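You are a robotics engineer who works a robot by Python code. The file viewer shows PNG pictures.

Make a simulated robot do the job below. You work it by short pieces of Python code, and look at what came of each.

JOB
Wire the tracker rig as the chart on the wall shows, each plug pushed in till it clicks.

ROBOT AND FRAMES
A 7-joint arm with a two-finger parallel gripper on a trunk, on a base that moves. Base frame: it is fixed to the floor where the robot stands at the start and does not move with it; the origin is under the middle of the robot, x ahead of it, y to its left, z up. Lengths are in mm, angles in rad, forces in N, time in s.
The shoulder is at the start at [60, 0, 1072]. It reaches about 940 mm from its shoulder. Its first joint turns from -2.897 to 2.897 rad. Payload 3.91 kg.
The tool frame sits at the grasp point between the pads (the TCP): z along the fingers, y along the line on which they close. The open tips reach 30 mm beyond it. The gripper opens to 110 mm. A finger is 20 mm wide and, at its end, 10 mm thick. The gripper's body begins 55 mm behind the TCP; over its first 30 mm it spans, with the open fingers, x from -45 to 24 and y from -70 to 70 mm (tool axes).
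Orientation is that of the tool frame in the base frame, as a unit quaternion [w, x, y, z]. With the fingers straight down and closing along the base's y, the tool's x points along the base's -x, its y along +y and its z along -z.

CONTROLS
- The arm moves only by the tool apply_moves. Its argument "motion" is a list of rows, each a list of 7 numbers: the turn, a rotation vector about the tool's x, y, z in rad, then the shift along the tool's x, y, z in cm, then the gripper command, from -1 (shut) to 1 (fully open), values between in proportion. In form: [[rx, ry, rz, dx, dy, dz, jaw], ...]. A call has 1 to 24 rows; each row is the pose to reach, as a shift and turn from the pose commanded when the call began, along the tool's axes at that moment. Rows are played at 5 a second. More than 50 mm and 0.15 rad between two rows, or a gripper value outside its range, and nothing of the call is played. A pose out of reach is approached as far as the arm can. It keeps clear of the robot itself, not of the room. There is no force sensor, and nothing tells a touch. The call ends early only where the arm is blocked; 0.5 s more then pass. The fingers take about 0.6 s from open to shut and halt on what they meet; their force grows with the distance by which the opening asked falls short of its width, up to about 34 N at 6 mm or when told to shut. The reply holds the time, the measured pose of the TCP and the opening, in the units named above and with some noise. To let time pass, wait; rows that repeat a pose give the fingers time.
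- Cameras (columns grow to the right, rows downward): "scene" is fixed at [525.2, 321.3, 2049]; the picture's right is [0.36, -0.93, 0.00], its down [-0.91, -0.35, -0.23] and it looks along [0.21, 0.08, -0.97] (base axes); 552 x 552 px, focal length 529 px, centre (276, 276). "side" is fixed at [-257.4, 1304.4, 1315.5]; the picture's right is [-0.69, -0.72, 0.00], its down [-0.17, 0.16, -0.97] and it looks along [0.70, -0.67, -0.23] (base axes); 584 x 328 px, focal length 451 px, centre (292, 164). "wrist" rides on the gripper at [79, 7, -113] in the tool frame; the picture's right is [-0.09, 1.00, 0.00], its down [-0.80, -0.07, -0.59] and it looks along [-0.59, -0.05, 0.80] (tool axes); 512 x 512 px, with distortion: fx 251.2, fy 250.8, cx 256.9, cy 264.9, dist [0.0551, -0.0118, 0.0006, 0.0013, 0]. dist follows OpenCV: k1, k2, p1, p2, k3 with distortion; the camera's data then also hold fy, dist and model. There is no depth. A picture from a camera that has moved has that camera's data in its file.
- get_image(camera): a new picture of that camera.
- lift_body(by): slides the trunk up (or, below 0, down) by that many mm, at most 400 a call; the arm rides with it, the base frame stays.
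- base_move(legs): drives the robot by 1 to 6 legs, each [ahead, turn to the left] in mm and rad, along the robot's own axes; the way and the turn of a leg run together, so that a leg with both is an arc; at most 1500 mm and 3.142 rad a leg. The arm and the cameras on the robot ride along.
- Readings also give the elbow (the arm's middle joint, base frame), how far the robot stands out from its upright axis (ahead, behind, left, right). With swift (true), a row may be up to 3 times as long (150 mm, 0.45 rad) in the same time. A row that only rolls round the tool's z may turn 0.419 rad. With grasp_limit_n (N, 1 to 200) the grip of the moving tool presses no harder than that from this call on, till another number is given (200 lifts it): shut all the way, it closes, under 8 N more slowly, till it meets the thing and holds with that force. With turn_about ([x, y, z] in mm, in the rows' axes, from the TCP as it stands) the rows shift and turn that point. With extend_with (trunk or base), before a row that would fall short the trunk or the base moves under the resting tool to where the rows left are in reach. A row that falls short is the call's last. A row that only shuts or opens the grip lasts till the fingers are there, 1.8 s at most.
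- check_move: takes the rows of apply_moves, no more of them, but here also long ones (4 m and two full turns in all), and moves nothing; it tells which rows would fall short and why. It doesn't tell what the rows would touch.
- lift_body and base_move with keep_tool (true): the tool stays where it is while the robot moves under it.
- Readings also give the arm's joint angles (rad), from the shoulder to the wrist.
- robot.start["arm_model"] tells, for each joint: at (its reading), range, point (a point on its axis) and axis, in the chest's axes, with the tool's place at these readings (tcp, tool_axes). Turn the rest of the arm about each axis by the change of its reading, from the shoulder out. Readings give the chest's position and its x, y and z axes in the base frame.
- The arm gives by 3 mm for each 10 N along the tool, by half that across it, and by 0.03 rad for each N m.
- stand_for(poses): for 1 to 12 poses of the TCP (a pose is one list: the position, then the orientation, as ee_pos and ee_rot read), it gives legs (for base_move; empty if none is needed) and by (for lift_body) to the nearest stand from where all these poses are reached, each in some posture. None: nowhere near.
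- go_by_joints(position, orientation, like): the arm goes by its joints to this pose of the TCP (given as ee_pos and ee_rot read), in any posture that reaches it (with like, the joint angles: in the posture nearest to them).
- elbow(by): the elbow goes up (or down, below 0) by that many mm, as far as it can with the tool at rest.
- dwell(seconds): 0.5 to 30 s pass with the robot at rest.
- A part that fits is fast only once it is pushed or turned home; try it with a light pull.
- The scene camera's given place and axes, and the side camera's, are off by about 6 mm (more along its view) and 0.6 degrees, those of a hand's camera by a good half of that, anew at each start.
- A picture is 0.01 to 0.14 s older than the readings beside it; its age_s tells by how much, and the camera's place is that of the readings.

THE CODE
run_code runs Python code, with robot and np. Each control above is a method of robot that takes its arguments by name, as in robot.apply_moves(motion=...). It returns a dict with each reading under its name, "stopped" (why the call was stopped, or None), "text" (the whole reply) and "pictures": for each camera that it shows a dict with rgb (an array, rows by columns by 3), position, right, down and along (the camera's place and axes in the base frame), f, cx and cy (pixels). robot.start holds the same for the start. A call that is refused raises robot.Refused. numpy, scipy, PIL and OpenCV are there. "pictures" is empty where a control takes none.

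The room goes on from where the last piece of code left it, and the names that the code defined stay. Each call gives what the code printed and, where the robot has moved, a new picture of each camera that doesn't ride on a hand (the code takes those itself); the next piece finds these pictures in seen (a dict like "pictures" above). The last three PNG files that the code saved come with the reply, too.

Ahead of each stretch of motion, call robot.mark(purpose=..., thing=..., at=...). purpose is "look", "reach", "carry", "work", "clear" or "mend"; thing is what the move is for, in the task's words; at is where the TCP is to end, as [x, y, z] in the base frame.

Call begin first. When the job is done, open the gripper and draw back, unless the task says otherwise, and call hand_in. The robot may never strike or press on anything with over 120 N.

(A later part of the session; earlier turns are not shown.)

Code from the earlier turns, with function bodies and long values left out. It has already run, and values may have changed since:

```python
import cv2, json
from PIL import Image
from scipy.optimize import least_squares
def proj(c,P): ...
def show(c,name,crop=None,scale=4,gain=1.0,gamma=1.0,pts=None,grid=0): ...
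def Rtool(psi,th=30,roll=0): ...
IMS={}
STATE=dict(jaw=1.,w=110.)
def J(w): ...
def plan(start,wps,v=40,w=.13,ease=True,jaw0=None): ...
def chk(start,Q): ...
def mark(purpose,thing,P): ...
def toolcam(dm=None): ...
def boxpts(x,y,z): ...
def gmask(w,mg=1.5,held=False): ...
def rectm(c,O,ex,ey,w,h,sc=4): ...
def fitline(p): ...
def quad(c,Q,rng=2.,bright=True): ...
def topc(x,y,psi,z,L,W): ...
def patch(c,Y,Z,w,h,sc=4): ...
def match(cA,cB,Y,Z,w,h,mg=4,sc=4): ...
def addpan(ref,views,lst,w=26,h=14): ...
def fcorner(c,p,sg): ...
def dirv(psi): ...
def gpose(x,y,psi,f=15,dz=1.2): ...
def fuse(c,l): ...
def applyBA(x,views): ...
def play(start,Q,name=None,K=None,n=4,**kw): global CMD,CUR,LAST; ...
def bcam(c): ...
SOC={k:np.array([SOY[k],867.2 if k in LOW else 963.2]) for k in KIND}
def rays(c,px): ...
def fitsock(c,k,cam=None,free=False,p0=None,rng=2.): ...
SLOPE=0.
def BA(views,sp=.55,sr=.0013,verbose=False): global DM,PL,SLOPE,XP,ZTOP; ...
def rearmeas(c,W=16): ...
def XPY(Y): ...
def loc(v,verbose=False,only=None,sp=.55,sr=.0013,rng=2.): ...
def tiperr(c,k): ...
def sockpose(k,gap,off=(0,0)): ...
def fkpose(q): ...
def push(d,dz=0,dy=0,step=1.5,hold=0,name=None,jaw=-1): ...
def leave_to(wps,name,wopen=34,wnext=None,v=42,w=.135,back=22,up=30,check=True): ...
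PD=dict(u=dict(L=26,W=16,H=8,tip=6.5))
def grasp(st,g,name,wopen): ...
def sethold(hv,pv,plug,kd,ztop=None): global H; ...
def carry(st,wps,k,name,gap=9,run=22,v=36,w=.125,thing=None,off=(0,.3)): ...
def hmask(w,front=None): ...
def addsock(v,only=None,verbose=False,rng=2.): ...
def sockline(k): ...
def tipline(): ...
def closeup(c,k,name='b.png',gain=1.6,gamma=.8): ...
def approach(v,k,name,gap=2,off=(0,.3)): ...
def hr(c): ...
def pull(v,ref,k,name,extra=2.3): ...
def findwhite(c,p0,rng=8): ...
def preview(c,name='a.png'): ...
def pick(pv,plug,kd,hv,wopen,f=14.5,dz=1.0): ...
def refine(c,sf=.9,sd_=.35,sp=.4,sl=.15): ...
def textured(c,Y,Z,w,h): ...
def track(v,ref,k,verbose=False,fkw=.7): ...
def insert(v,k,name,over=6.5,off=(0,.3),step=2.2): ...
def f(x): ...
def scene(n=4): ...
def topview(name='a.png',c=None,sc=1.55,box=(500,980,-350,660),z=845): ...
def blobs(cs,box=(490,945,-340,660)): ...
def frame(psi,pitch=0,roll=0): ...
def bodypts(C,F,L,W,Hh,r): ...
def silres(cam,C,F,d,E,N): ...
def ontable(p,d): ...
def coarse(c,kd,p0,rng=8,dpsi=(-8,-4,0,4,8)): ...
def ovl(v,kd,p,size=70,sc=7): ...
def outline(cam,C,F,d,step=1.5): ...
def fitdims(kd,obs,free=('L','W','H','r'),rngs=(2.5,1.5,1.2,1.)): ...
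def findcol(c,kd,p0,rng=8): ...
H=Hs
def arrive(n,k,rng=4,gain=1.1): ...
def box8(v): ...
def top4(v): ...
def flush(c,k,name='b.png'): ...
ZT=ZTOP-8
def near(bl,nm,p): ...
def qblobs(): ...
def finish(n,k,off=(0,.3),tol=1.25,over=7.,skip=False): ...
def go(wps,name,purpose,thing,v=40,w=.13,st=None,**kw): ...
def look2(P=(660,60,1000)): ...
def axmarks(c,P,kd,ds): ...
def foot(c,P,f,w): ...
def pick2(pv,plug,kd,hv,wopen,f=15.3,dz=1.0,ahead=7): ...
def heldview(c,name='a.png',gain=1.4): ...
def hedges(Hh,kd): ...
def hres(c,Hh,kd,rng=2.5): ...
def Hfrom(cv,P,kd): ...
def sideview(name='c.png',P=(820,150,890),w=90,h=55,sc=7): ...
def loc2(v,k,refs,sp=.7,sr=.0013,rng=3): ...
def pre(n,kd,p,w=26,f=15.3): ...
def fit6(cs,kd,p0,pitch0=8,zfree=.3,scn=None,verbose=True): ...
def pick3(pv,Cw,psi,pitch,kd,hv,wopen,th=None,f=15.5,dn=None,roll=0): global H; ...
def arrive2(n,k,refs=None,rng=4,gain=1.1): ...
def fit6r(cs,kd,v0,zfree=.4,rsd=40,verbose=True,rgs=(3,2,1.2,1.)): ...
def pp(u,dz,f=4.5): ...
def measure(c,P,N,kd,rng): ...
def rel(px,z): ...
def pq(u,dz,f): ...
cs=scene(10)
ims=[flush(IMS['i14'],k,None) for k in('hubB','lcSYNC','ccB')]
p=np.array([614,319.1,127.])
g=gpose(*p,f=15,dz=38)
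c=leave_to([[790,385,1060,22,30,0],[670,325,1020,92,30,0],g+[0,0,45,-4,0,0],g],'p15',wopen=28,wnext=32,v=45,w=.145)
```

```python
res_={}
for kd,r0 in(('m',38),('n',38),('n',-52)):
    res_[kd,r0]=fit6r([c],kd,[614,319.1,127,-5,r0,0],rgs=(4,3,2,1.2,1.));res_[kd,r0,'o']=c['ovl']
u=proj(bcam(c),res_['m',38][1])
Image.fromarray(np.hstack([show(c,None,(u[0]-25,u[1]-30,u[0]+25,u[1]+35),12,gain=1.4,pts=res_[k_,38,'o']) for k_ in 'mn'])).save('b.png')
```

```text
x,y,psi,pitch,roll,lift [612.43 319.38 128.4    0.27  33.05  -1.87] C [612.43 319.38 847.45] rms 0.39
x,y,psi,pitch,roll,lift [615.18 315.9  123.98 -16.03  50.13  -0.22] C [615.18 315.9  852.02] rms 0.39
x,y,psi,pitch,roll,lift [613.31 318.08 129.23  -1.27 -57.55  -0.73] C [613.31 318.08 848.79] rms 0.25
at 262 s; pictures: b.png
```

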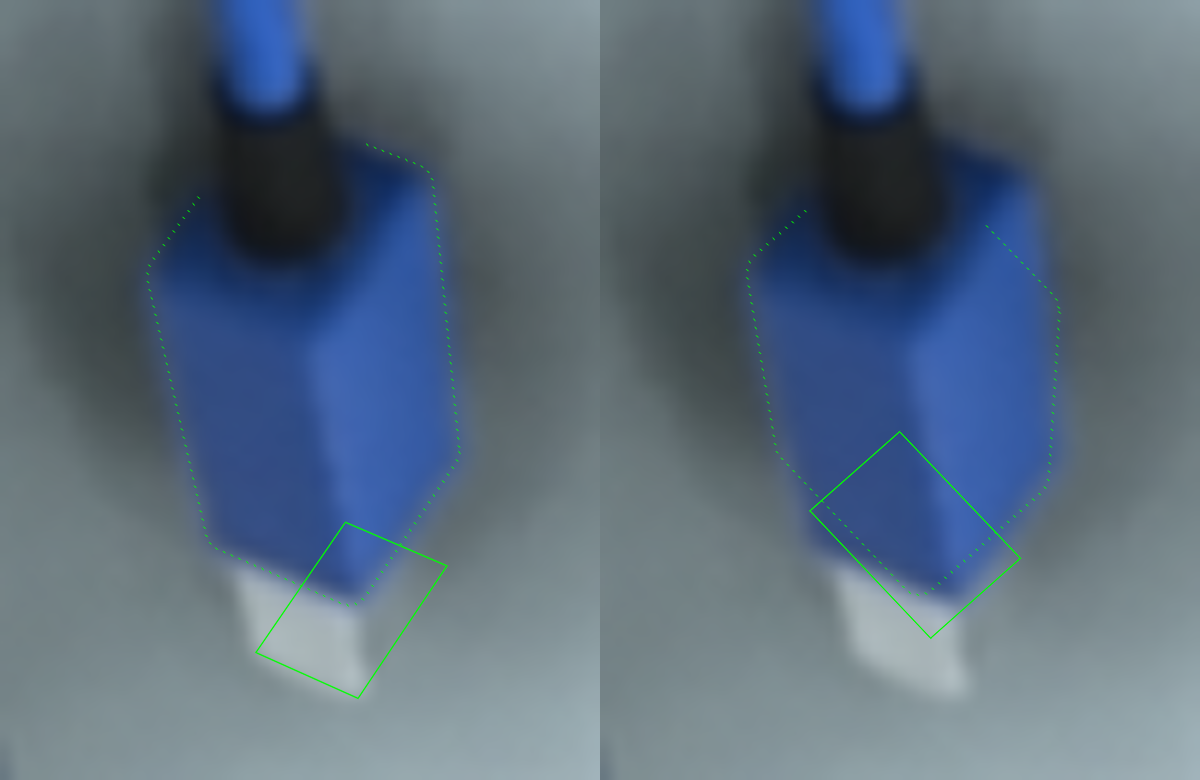

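```python
SS=8
def faces(C,F,L0,L1,W,Hh,eye,e=0.):
    out=[]
    lo=np.array([L0,-W/2,-Hh/2]);hi=np.array([L1,W/2,Hh/2])
    for ax in range(3):
        for s in(0,1):
            n=F[:,ax]*(1 if s else -1);o=[i for i in range(3) if i!=ax];P=[]
            for a,b in((0,0),(0,1),(1,1),(1,0)):
                q=np.zeros(3);q[ax]=(lo,hi)[s][ax];q[o[0]]=(lo,hi)[a][o[0]];q[o[1]]=(lo,hi)[b][o[1]];P.append(C+F@q)
            P=np.array(P)
            if (eye-P.mean(0))@n>0: out.append(((ax,s),P))
    return out
def rfit(c,cam,mk,v0,prior,steps,fmask=None,kd='n',pad=4,name=None,bgq=True,dims=None):
    d=dims or dict(L=26,W=14,H=11.8,r=1.2,tip=11.5,tw=(11.8,8));eye=cam['position']
    C,F=mk(v0);allp=proj(cam,C+boxpts((-d['L']/2,d['L']/2+d['tip']),(-d['W']/2,d['W']/2),(-d['H']/2,d['H']/2))@F.T)
    lo=np.floor(allp.min(0)-pad-3).astype(int);hi=np.ceil(allp.max(0)+pad+3).astype(int);w,h=hi-lo
    I=c['f32'][lo[1]:hi[1],lo[0]:hi[0]]
    def poly(P,hull=True):
        m=np.zeros((h*SS,w*SS),np.uint8);q=((proj(cam,P)-lo+.5)*SS-.5)
        q=cv2.convexHull(q.astype(np.float32))[:,0];cv2.fillConvexPoly(m,np.round(q*256).astype(np.int32),255,cv2.LINE_AA,8)
        return cv2.erode(m,np.ones((1,1),np.uint8)).astype(np.float32)/255
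    def down(m): return cv2.resize(cv2.GaussianBlur(m,(0,0),.68*SS),(w,h),interpolation=cv2.INTER_AREA)
    keys0=[k for k,_ in faces(C,F,-13,13,d['W'],d['H'],eye)];keyt=[k for k,_ in faces(C,F,13,24,*d['tw'],eye) if k[0]!=0]
    def layers(v):
        C,F=mk(v);body=poly(bodypts(C,F,d['L'],d['W']-.08,d['H']-.08,d['r']))
        an=np.linspace(0,6.283,20);sl=poly(np.array([C+F@[x_,r_*np.cos(a),r_*np.sin(a)] for x_,r_ in((-d['L']/2,3.3),(-d['L']/2-9,2.6)) for a in an]))
        e=.35;fb=dict(faces(C,F,-d['L']/2+e,d['L']/2-e,d['W']-2*e,d['H']-2*e,eye));fm=[poly(fb[k]) if k in fb else 0*body for k in keys0]
        tot=sum(cv2.GaussianBlur(m,(0,0),.5*SS) for m in fm)+1e-6;fm=[cv2.GaussianBlur(m,(0,0),.5*SS)/tot*body*(1-sl) for m in fm]
        ft=dict(faces(C,F,d['L']/2,d['L']/2+d['tip'],*d['tw'],eye));tm=[poly(ft[k])*(1-body) if k in ft else 0*body for k in keyt]
        Ls=fm+[sl]+tm;bg=np.clip(1-sum(Ls),0,1);return [down(m) for m in Ls+[bg]]
    U,V=np.meshgrid(np.linspace(-1,1,w),np.linspace(-1,1,h));v=np.array(v0,float)
    for it in range(2):
        C,F=mk(v);an=np.linspace(0,6.283,12)
        reg=cv2.dilate((down(poly(C+boxpts((-d['L']/2,d['L']/2+d['tip']),(-d['W']/2,d['W']/2),(-d['H']/2,d['H']/2))@F.T))>.3).astype(np.uint8),np.ones((2*pad-1,2*pad-1),np.uint8))>0
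        cab=down(poly(np.array([C+F@[x_,r_*np.cos(a),r_*np.sin(a)] for x_,r_ in((-d['L']/2-8,3.8),(-d['L']/2-35,5)) for a in an])))>.15
        ok=reg&~cab
        if fmask is not None: ok&=fmask[lo[1]:hi[1],lo[0]:hi[0]]>0
        def model(v):
            Ls=layers(v);cols=[]
            for i,m in enumerate(Ls):
                cols+=[m,.3*m*U,.3*m*V]
            if bgq: m=Ls[-1];cols+=[m*U*U,m*V*V,m*U*V,m*V**3,m*U*V*V,m*U*U*V]
            A=np.stack(cols,-1);Ao=A[ok];b=np.linalg.solve(Ao.T@Ao+2e-3*np.eye(A.shape[-1]),Ao.T@I[ok]);return A@b
        def f(v): return np.r_[((model(v)-I)[ok]).ravel()/14,prior(v)]
        def jac(v): return np.array([(f(v+s_*e_)-f(v-s_*e_))/(2*s_) for s_,e_ in zip(steps,np.eye(len(v)))]).T
        o=least_squares(f,v,jac,loss='soft_l1',x_scale=np.array(steps),max_nfev=12);v=o.x
    M=model(v);sd_=np.sqrt(np.diag(np.linalg.pinv(o.jac.T@o.jac)))
    print('rfit',v,'+-',sd_,'rms %.1f'%np.sqrt(np.mean(((M-I)[ok])**2)))
    if name:
        M2=np.where(ok[...,None],M,I*.35);Image.fromarray(np.hstack([show(x.astype(np.float32),None,None,10,gain=1.4) for x in(I,M2,np.clip(90+3*(M-I)*ok[...,None],0,255))])).save(name)
    return v
def tablefit(c,v0,name=None,zs=.4):
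    def mk(v):
        F=frame(v[2],v[3],v[4]);B=bodypts(np.zeros(3),F,26,14,11.8,1.2);return np.array([v[0],v[1],ZT-B[:,2].min()+v[5]]),F
    v=rfit(c,bcam(c),mk,v0,lambda v:[v[5]/zs],[.15,.15,.7,.7,1,.15],c.get('mask'),name=name);print('C',mk(v)[0]);return v,*mk(v)
tablefit(IMS['p10'],[767.8,-36.5,-117.3,0,0,0])
v6,C6,F6=tablefit(c,[613.3,318.1,129,-1.3,-57.5,0],'b.png')
```

```text
rfit [ 768.01  -36.28 -117.42   -0.63    0.87   -0.48] +- [0.26 0.4  0.13 0.2  0.33 0.37] rms 17.0
C [768.01 -36.28 846.44]
rfit [613.26 318.16 128.61  -1.17 -56.89  -1.02] +- [0.54 0.78 0.21 0.47 0.6  0.68] rms 2.7
C [613.26 318.16 848.62]
at 262 s; pictures: b.png
```

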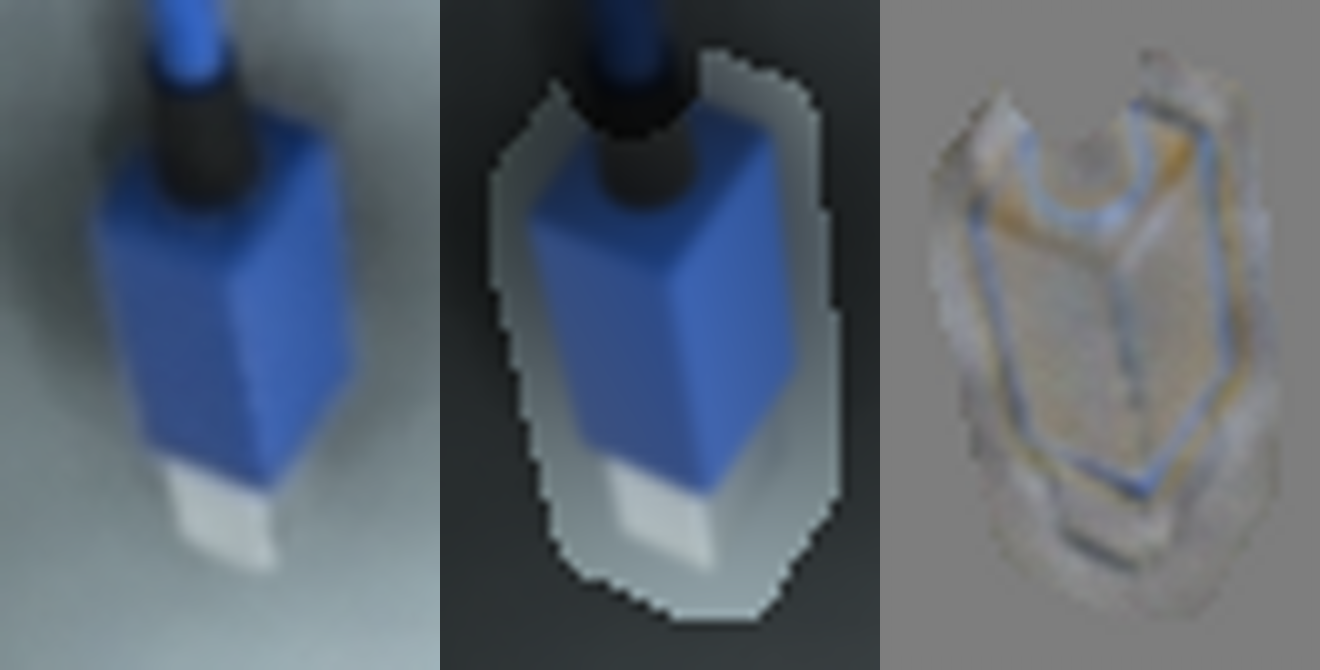

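```python
Cw=np.array([613.9,317.4,849.6]);psi=128.7;rg=-13.
Fh=frame(psi,0,rg);g=np.r_[Cw-15.3*Fh[:,0]+26.5*Fh[:,2],psi,30,rg]
st=c['bpose'].copy();st[3]=psi+(st[3]-psi+180)%360-180
a=g.copy();a[:3]+=14*Fh[:,2];b=g.copy();b[:3]+=.8*Fh[:,2]
Q=plan(st,[np.r_[a,J(26)],np.r_[b,J(25)]],v=16,w=.09,jaw0=J(31));Q=np.vstack([Q,np.r_[b,J(21)],np.r_[g,-1],np.r_[g,-1]]);print(chk(st,Q))
mark('reach','blue plug',g);c=play(st,Q,'h15',n=6)
q_=IMS['p15'];a=fkpose(c['q'])-fkpose(q_['q']);a[3]=(a[3]+180)%360-180;a+=q_['bpose'];b=c['pose'].copy();a[3]=b[3]+(a[3]-b[3]+180)%360-180
ps=(a+b)/2;c['bpose']=ps;c['bp']=ps[:3];c['bR']=Rtool(*ps[3:]);print(ps)
def hmk(v):
    t=np.radians(v[2]);ax=np.array([-np.cos(t),0,np.sin(t)]);y=np.array([0,1.,0]);up=np.cross(ax,y)
    a0=np.array([-np.cos(np.pi/6),0,.5]);u0=np.cross(a0,y);r=np.radians(v[3])
    return v[0]*a0-v[1]*u0+v[4]*y,np.array([ax,y*np.cos(r)+up*np.sin(r),up*np.cos(r)-y*np.sin(r)]).T
Ct=c['bR'].T@(Cw-c['bp']);a0=np.array([-np.cos(np.pi/6),0,.5]);u0=np.cross(a0,[0,1,0])
hv0=np.array([Ct@a0,-Ct@u0,ps[4]+1.,-57-ps[5],0]);print('expected',hv0,'lat',Ct[1])
def heldfit(c,v0,vp,sig,name='a.png'):
    m=gmask(c['w']+1.2,mg=1.2)
    return rfit(c,toolcam(),hmk,v0,lambda v:(v-vp)/sig,[.15,.15,.7,1,.15],m,name=name)
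hv=heldfit(c,hv0,hv0,np.array([.5,.3,3,10,.3]))
show(c,'b.png',(222,195,292,275),11,gain=1.5)
```

```text
every row is in reach
t 263.9 n 8 cmd [618.81 301.73 875.42 128.7   30.   -13.  ] err [-0.72 -0.64  0.71 -0.33 -0.06 -0.15] w 17.0 q [ 0.19  0.57  0.31  2.31  0.79  0.56 -2.96] trunk 93.0
[617.77 301.54 876.21 128.45  29.97 -13.15]
expected [ 14.84  27.46  30.97 -43.85   0.  ] lat -0.5911445208012194
rfit [ 16.62  27.01  30.92 -40.3    0.  ] +- [1.03 0.56 0.41 0.72 0.1 ] rms 2.3
at 264 s; pictures: scene, side, a.png, b.png
```

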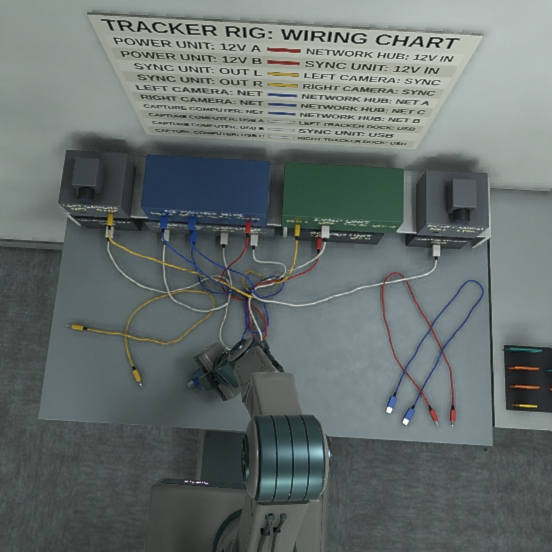

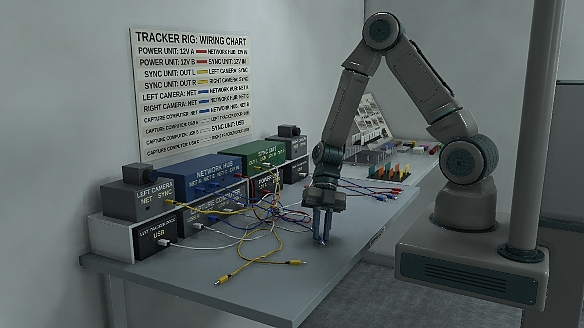

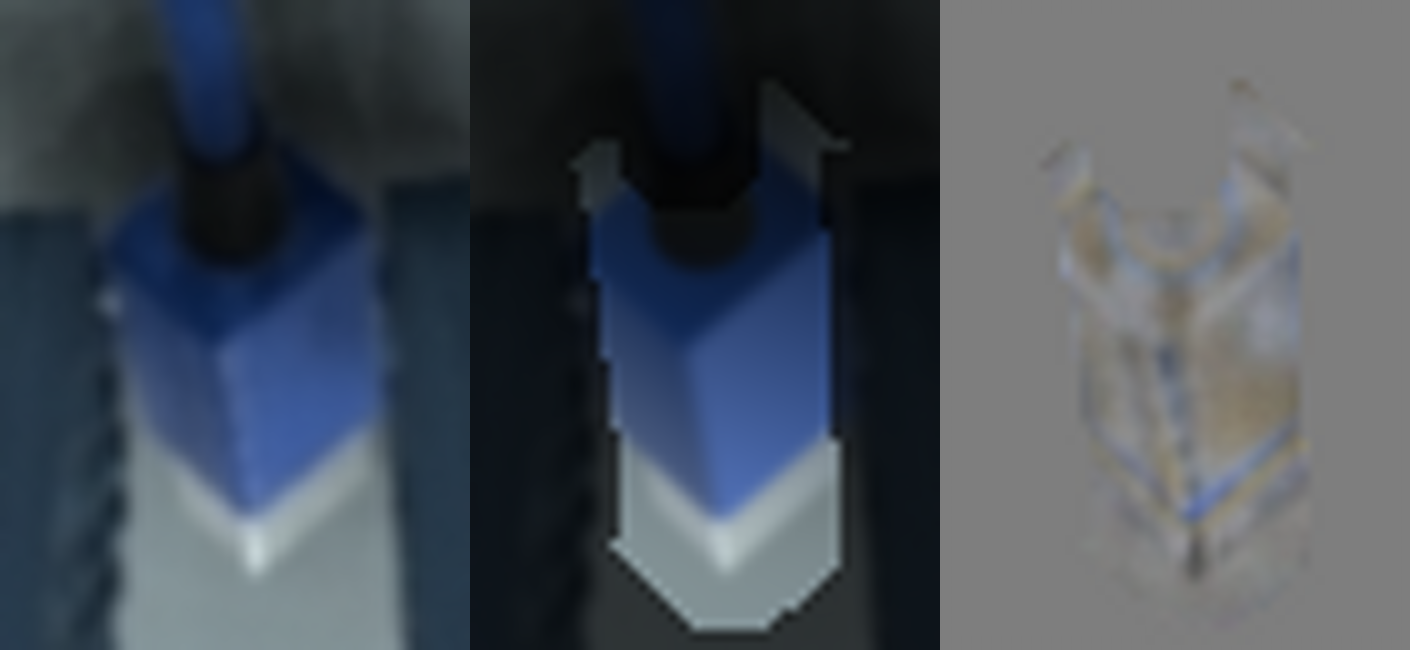

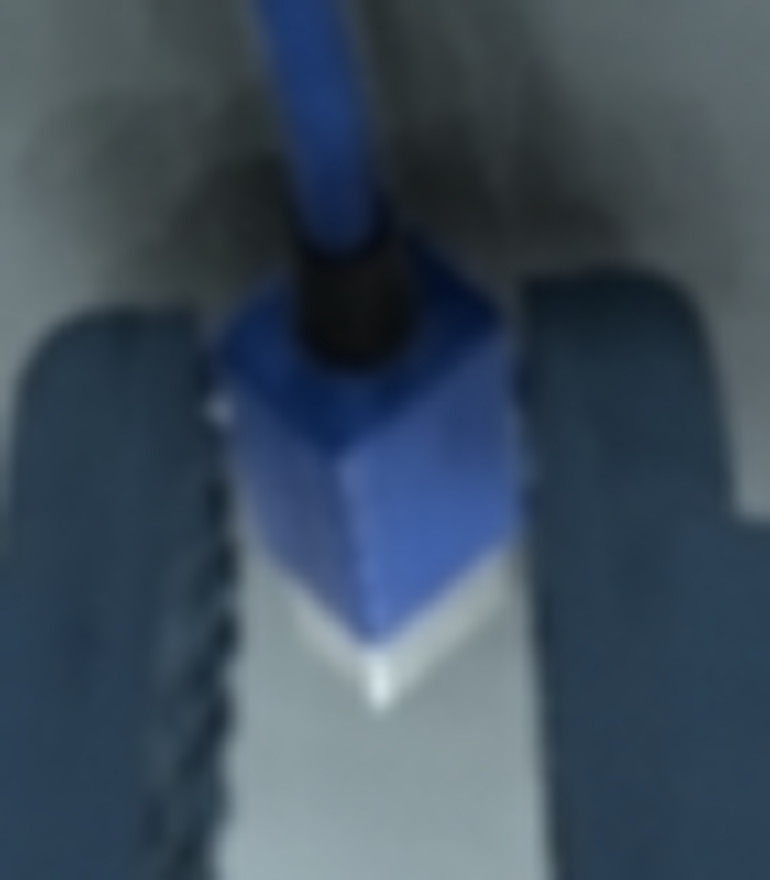

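```python
STATE['thing']='blue plug to LEFT CAMERA NET'
W=[[620,306,915,127,30,-9],[645,420,940,118,30,0],[690,510,945,105,30,4]]
c=go(W,'c15','carry',STATE['thing'],v=28,st=IMS['h15']['bpose'].copy())
hv1=heldfit(c,hv,hv,np.array([.5,.3,3,10,.3]),None)
topview('a.png',sc=2.6,box=(600,980,20,560));sideview('b.png',(820,220,900),w=70,h=50,sc=9)
```

```text
t 266.5 n 11 cmd [690. 510. 945. 105.  30.   4.] err [-0.92  0.59 -2.22  0.43 -0.27  0.04] w 17.0 q [-0.36  0.62  0.21  1.83  0.62  0.74 -1.77] trunk 93.0
elbow [414.8, 411.6, 1357.0]
rfit [ 17.99  27.55  30.87 -42.25   0.02] +- [0.64 0.38 0.24 0.33 0.05] rms 5.4
at 267 s; pictures: scene, side, a.png, b.png
```

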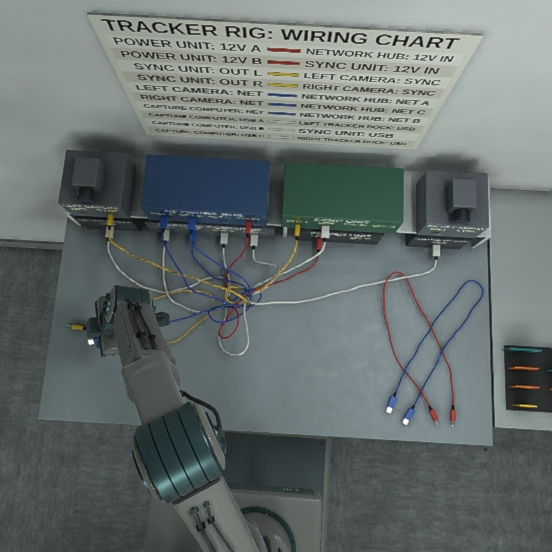

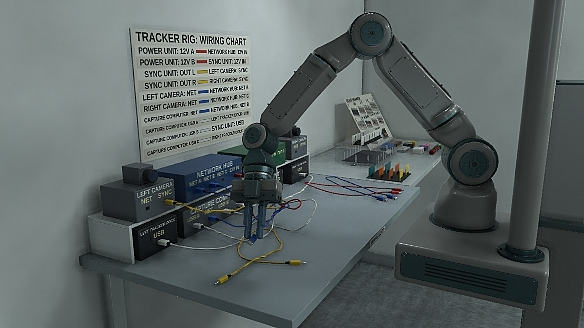

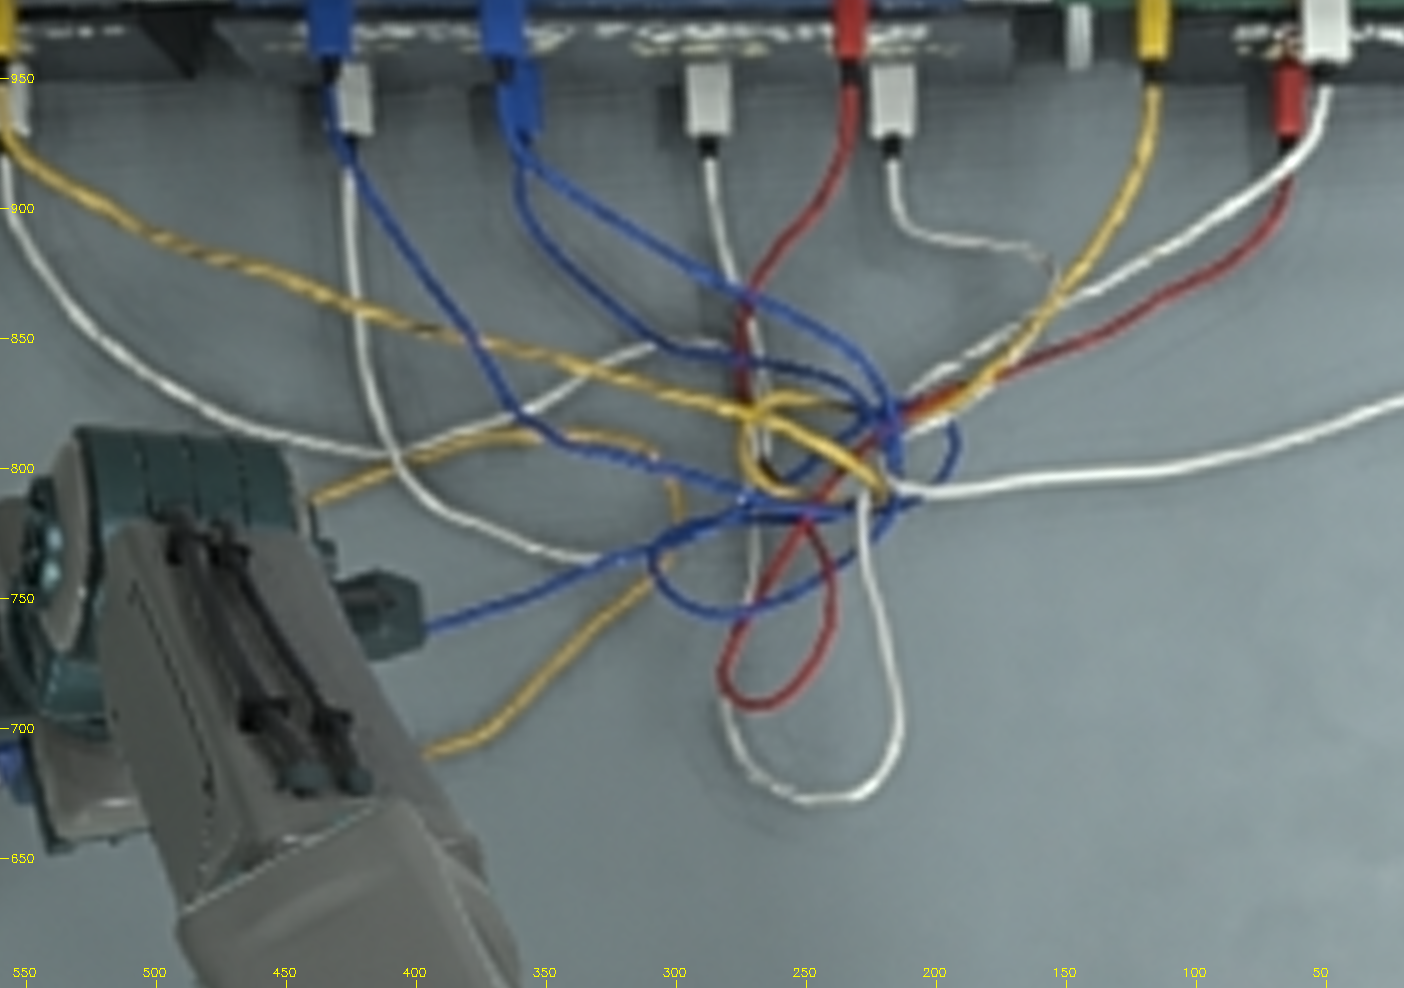

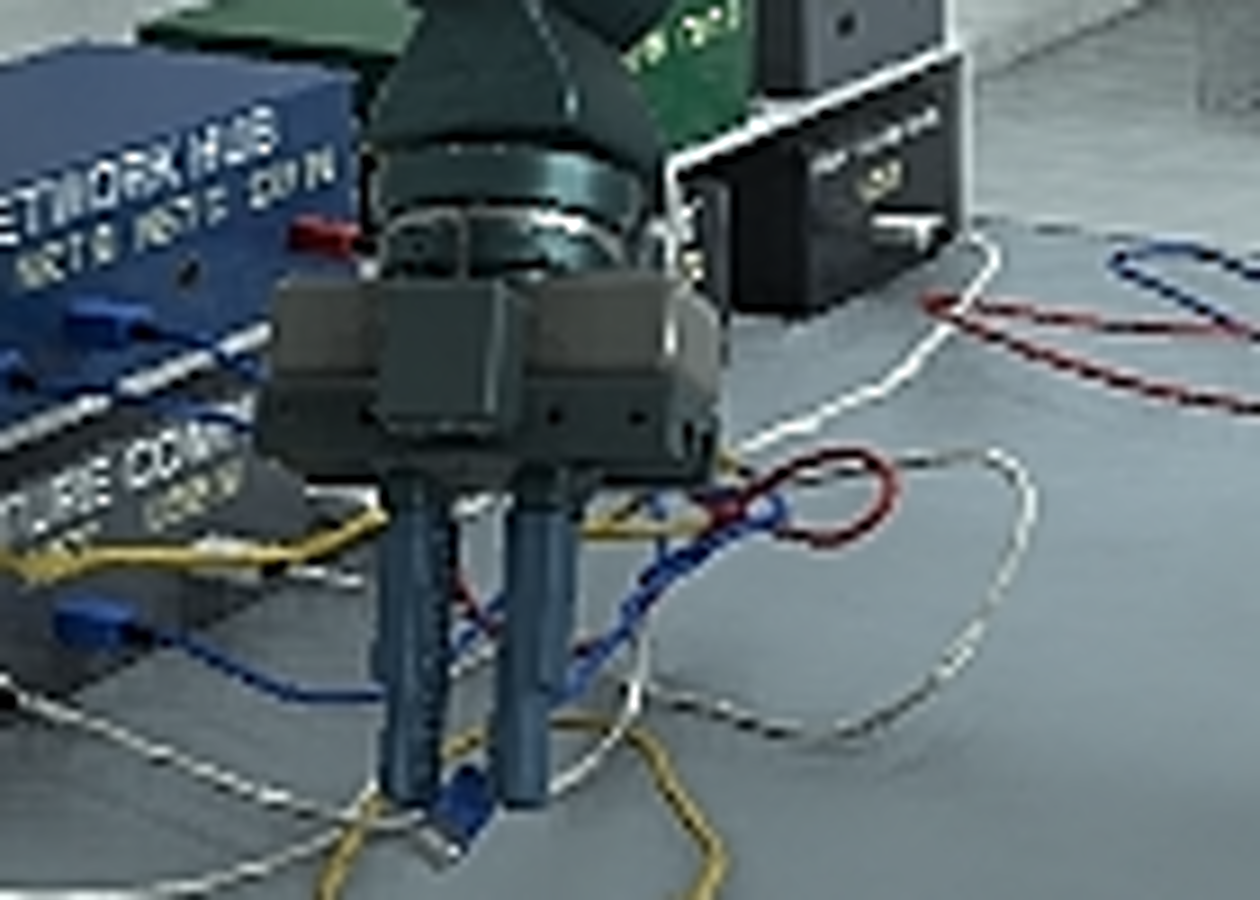

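```python
def setH(v):
    global H
    C,F=hmk(v);H=dict(C=C,ax=F[:,0],tip=PD['n']['L']/2+11.5,kd='n',roll=-v[3],F=F,v=np.array(v))
setH([15.8,26.65,30.9,-41.3,0])
def sockpose(k,gap,off=(0,0)):
    a=H['ax'];th=np.degrees(np.arctan2(a[2],-a[0]));psi=-np.degrees(np.arcsin(a[1]))-np.degrees(SLOPE);ro=H.get('roll',0)
    R=Rtool(psi,th,ro);p=np.array([XPY(SOC[k][0])-gap,*(SOC[k]+off)])-R@(H['C']+H['tip']*a)
    return np.r_[p,psi,th,ro]
_tipline0=tipline;_hmask0=hmask
def tipline():
    if 'F' not in H: return _tipline0()
    F=H['F'];T=H['C']+H['tip']*F[:,0];return np.array([T+i*5.9*F[:,1]+j*4*F[:,2] for i,j in((-1,-1),(-1,1),(1,1),(1,-1),(-1,-1))])
def hmask(w,front=None):
    if 'F' not in H: return _hmask0(w)
    m=gmask(w,mg=0.9);tc=toolcam();F=H['F']
    for xs,ww,hh in(((-60,13.7),7.8,6.8),((0,H['tip']+.7),6.7,4.6)):
        B=H['C']+boxpts(xs,(-ww,ww),(-hh,hh))@F.T;cv2.fillConvexPoly(m,np.round(cv2.convexHull(proj(tc,B).astype(np.float32))).astype(np.int32),0)
    return m
tg=sockpose('lcNET',11);print(tg,(Rtool(*tg[3:])@H['F']).round(3))
W=[[735,555,975,72,30,14],[790,566,990,30,30.5,31],tg-[62,0,0,-6,0,1]]
st=STATE['m'].copy();print(chk(st,plan(st,W+[tg-[20,0,0,0,0,0],tg+[30,0,0,0,0,0]])))
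c=go(W,'d15','carry',STATE['thing'],v=28)
hv2=heldfit(c,H['v'],H['v'],np.array([.2,.3,3,10,.3]),None)
topview('a.png',sc=2.4,box=(640,980,20,640));sideview('b.png',(860,380,930),w=110,h=55,sc=6);show(c,'c.png',(0,0,512,320),2.2,gain=1.1)
```

```text
[896.62 562.68 984.07  -0.07  30.9   41.3 ] [[ 1.  0.  0.]
 [-0.  1. -0.]
 [ 0.  0.  1.]]
every row is in reach
t 270.6 n 16 cmd [834.62 562.68 984.07   5.93  30.9   40.3 ] err [-0.47 -1.76 -0.36 -0.17 -0.13  0.01] w 17.0 q [-0.38  0.67  0.23  1.74  1.8   0.19 -1.14] trunk 93.0
elbow [421.6, 417.9, 1345.3]
rfit [ 15.93  26.44  32.68 -43.16   0.03] +- [0.23 0.15 0.31 0.65 0.04] rms 9.4
at 271 s; pictures: scene, side, a.png, b.png, c.png
```

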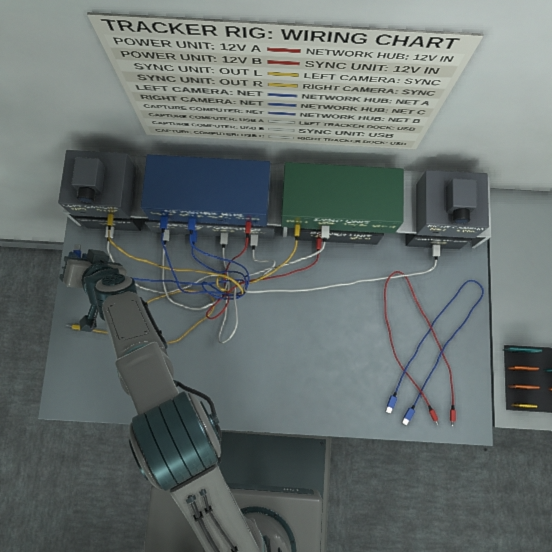

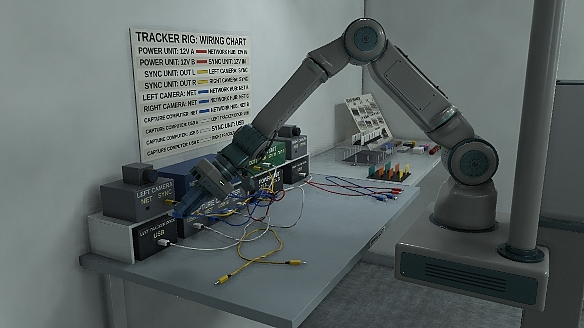

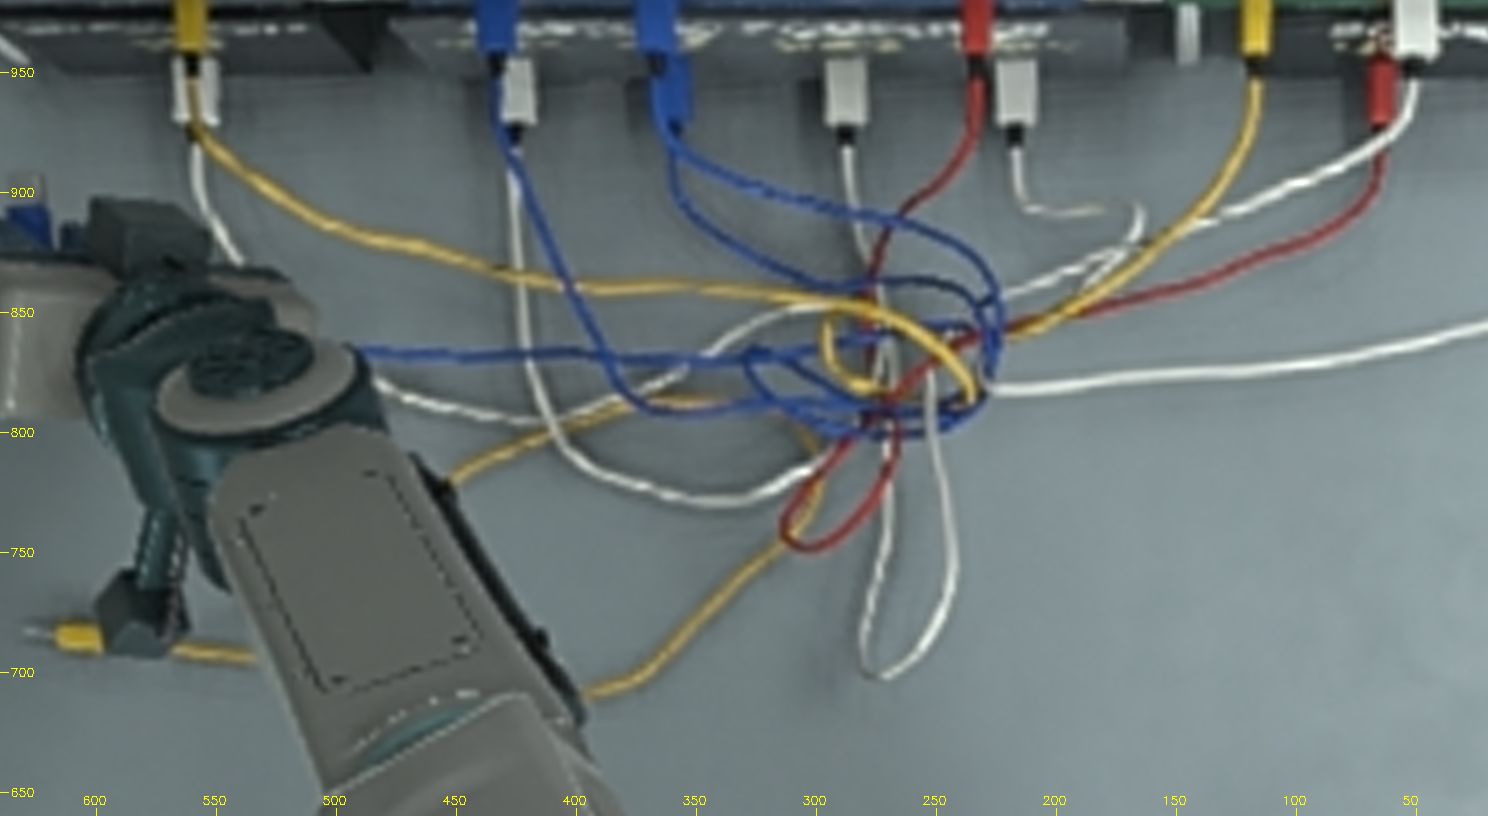

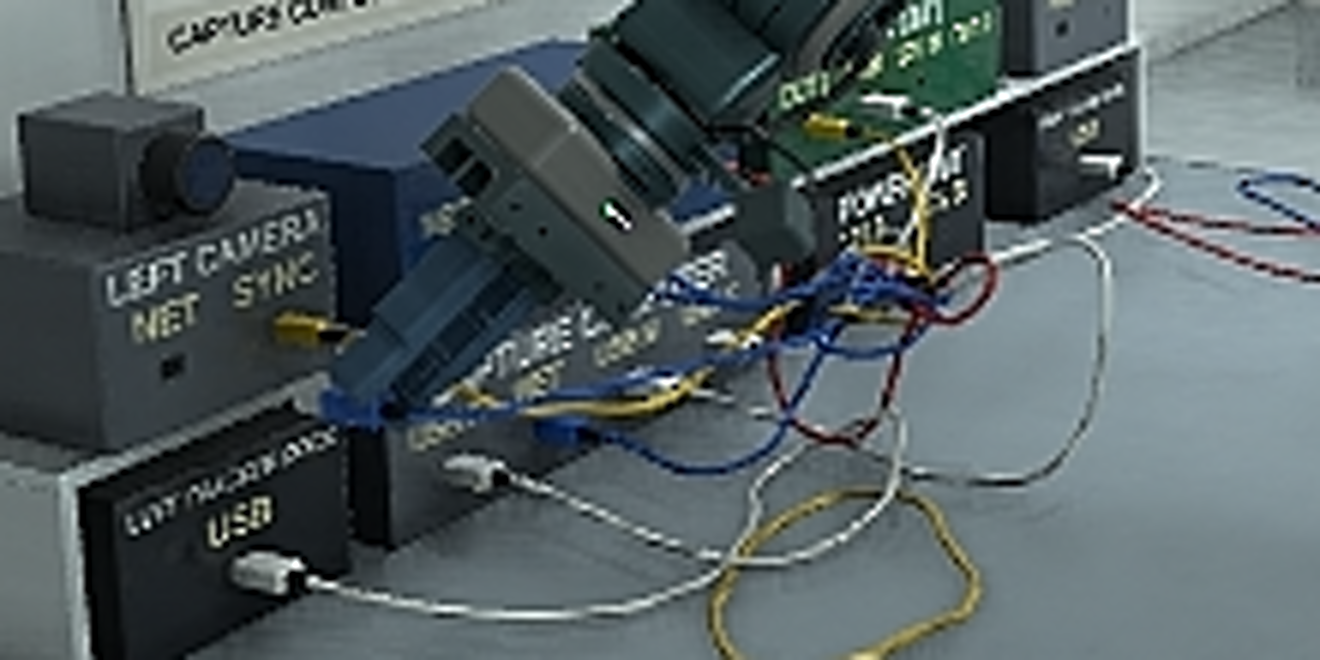

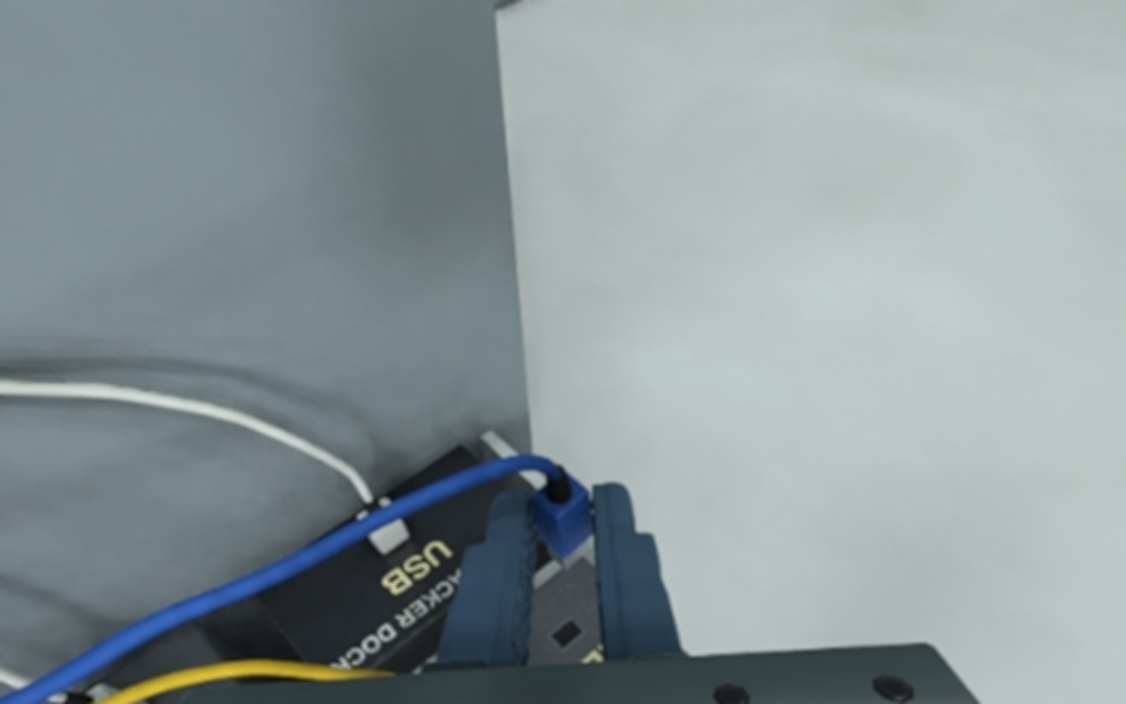

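```python
STATE['sock']='lcNET';tg=sockpose('lcNET',17,(0,.2));st=STATE['m'].copy()
Q=[st+(tg-st)*[f,g,g,g,g,g] for f,g in((.22,.4),(.55,.8),(.82,1),(.96,1),(1,1))];Q=np.c_[Q,-np.ones(5)]
mark('carry',STATE['thing'],tg);c=play(st,Q,'i15',n=8)
def closeup2(c,k,name='b.png'):
    cr=(222,205,292,300);a=show(c,None,cr,10,grid=5,gain=1.6,gamma=.8)
    C,F=H['C'],H['F'];tc=toolcam();pts=[proj(bcam(c),sockline(k)),proj(tc,tipline())]
    for x in(-12.7,12.7): pts.append(proj(tc,np.array([C+F@[x,a_*6.7,b_*5.6] for a_,b_ in((1,1),(-1,1),(-1,-1))])))
    Image.fromarray(np.hstack([a,show(c,None,cr,10,gain=1.6,gamma=.8,pts=pts)])).save(name)
_closeup0=closeup
def closeup(c,k,name='b.png',**kw): return closeup2(c,k,name) if 'F' in H else _closeup0(c,k,name,**kw)
hv3=heldfit(c,H['v'],H['v'],np.array([.2,.3,3,10,.3]),'c.png')
e=loc2('i15','lcNET',['i12','i14','l12']);show(c,'a.png',(0,100,400,330),3,gain=1.2)
```

```text
t 272.0 n 5 cmd [890.62 562.68 984.27  -0.07  30.9   41.3 ] err [ 0.86  0.07 -1.41 -0.04  0.11 -0.14] w 17.0 q [-0.3   0.77  0.33  1.57  1.41  0.08 -0.74] trunk 93.0
rfit [ 15.86  26.34  31.22 -43.66   0.13] +- [0.2  0.13 0.23 0.74 0.05] rms 8.0
   lcNET [ 0.32 -0.5 ] rms 2.6 con 43 frac 0.58 sc 1.16
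loc ['lcNET'] dp [ 0.23 -0.35  0.54  0.01 -0.15 -0.11] res [0.04 0.31] pose [891.71 562.4  983.41  -0.11  31.02  41.16]
loc2 n 0 dp [ 0.25 -0.35  0.55  0.01 -0.1  -0.08] rms 0.15 pose [891.73 562.39 983.42  -0.11  31.02  41.16]
tip-socket [-15.82  -0.41  -0.64] yaw,pitch [-0.19  0.09] roll 41.16
at 272 s; pictures: scene, side, c.png, b.png, a.png
```

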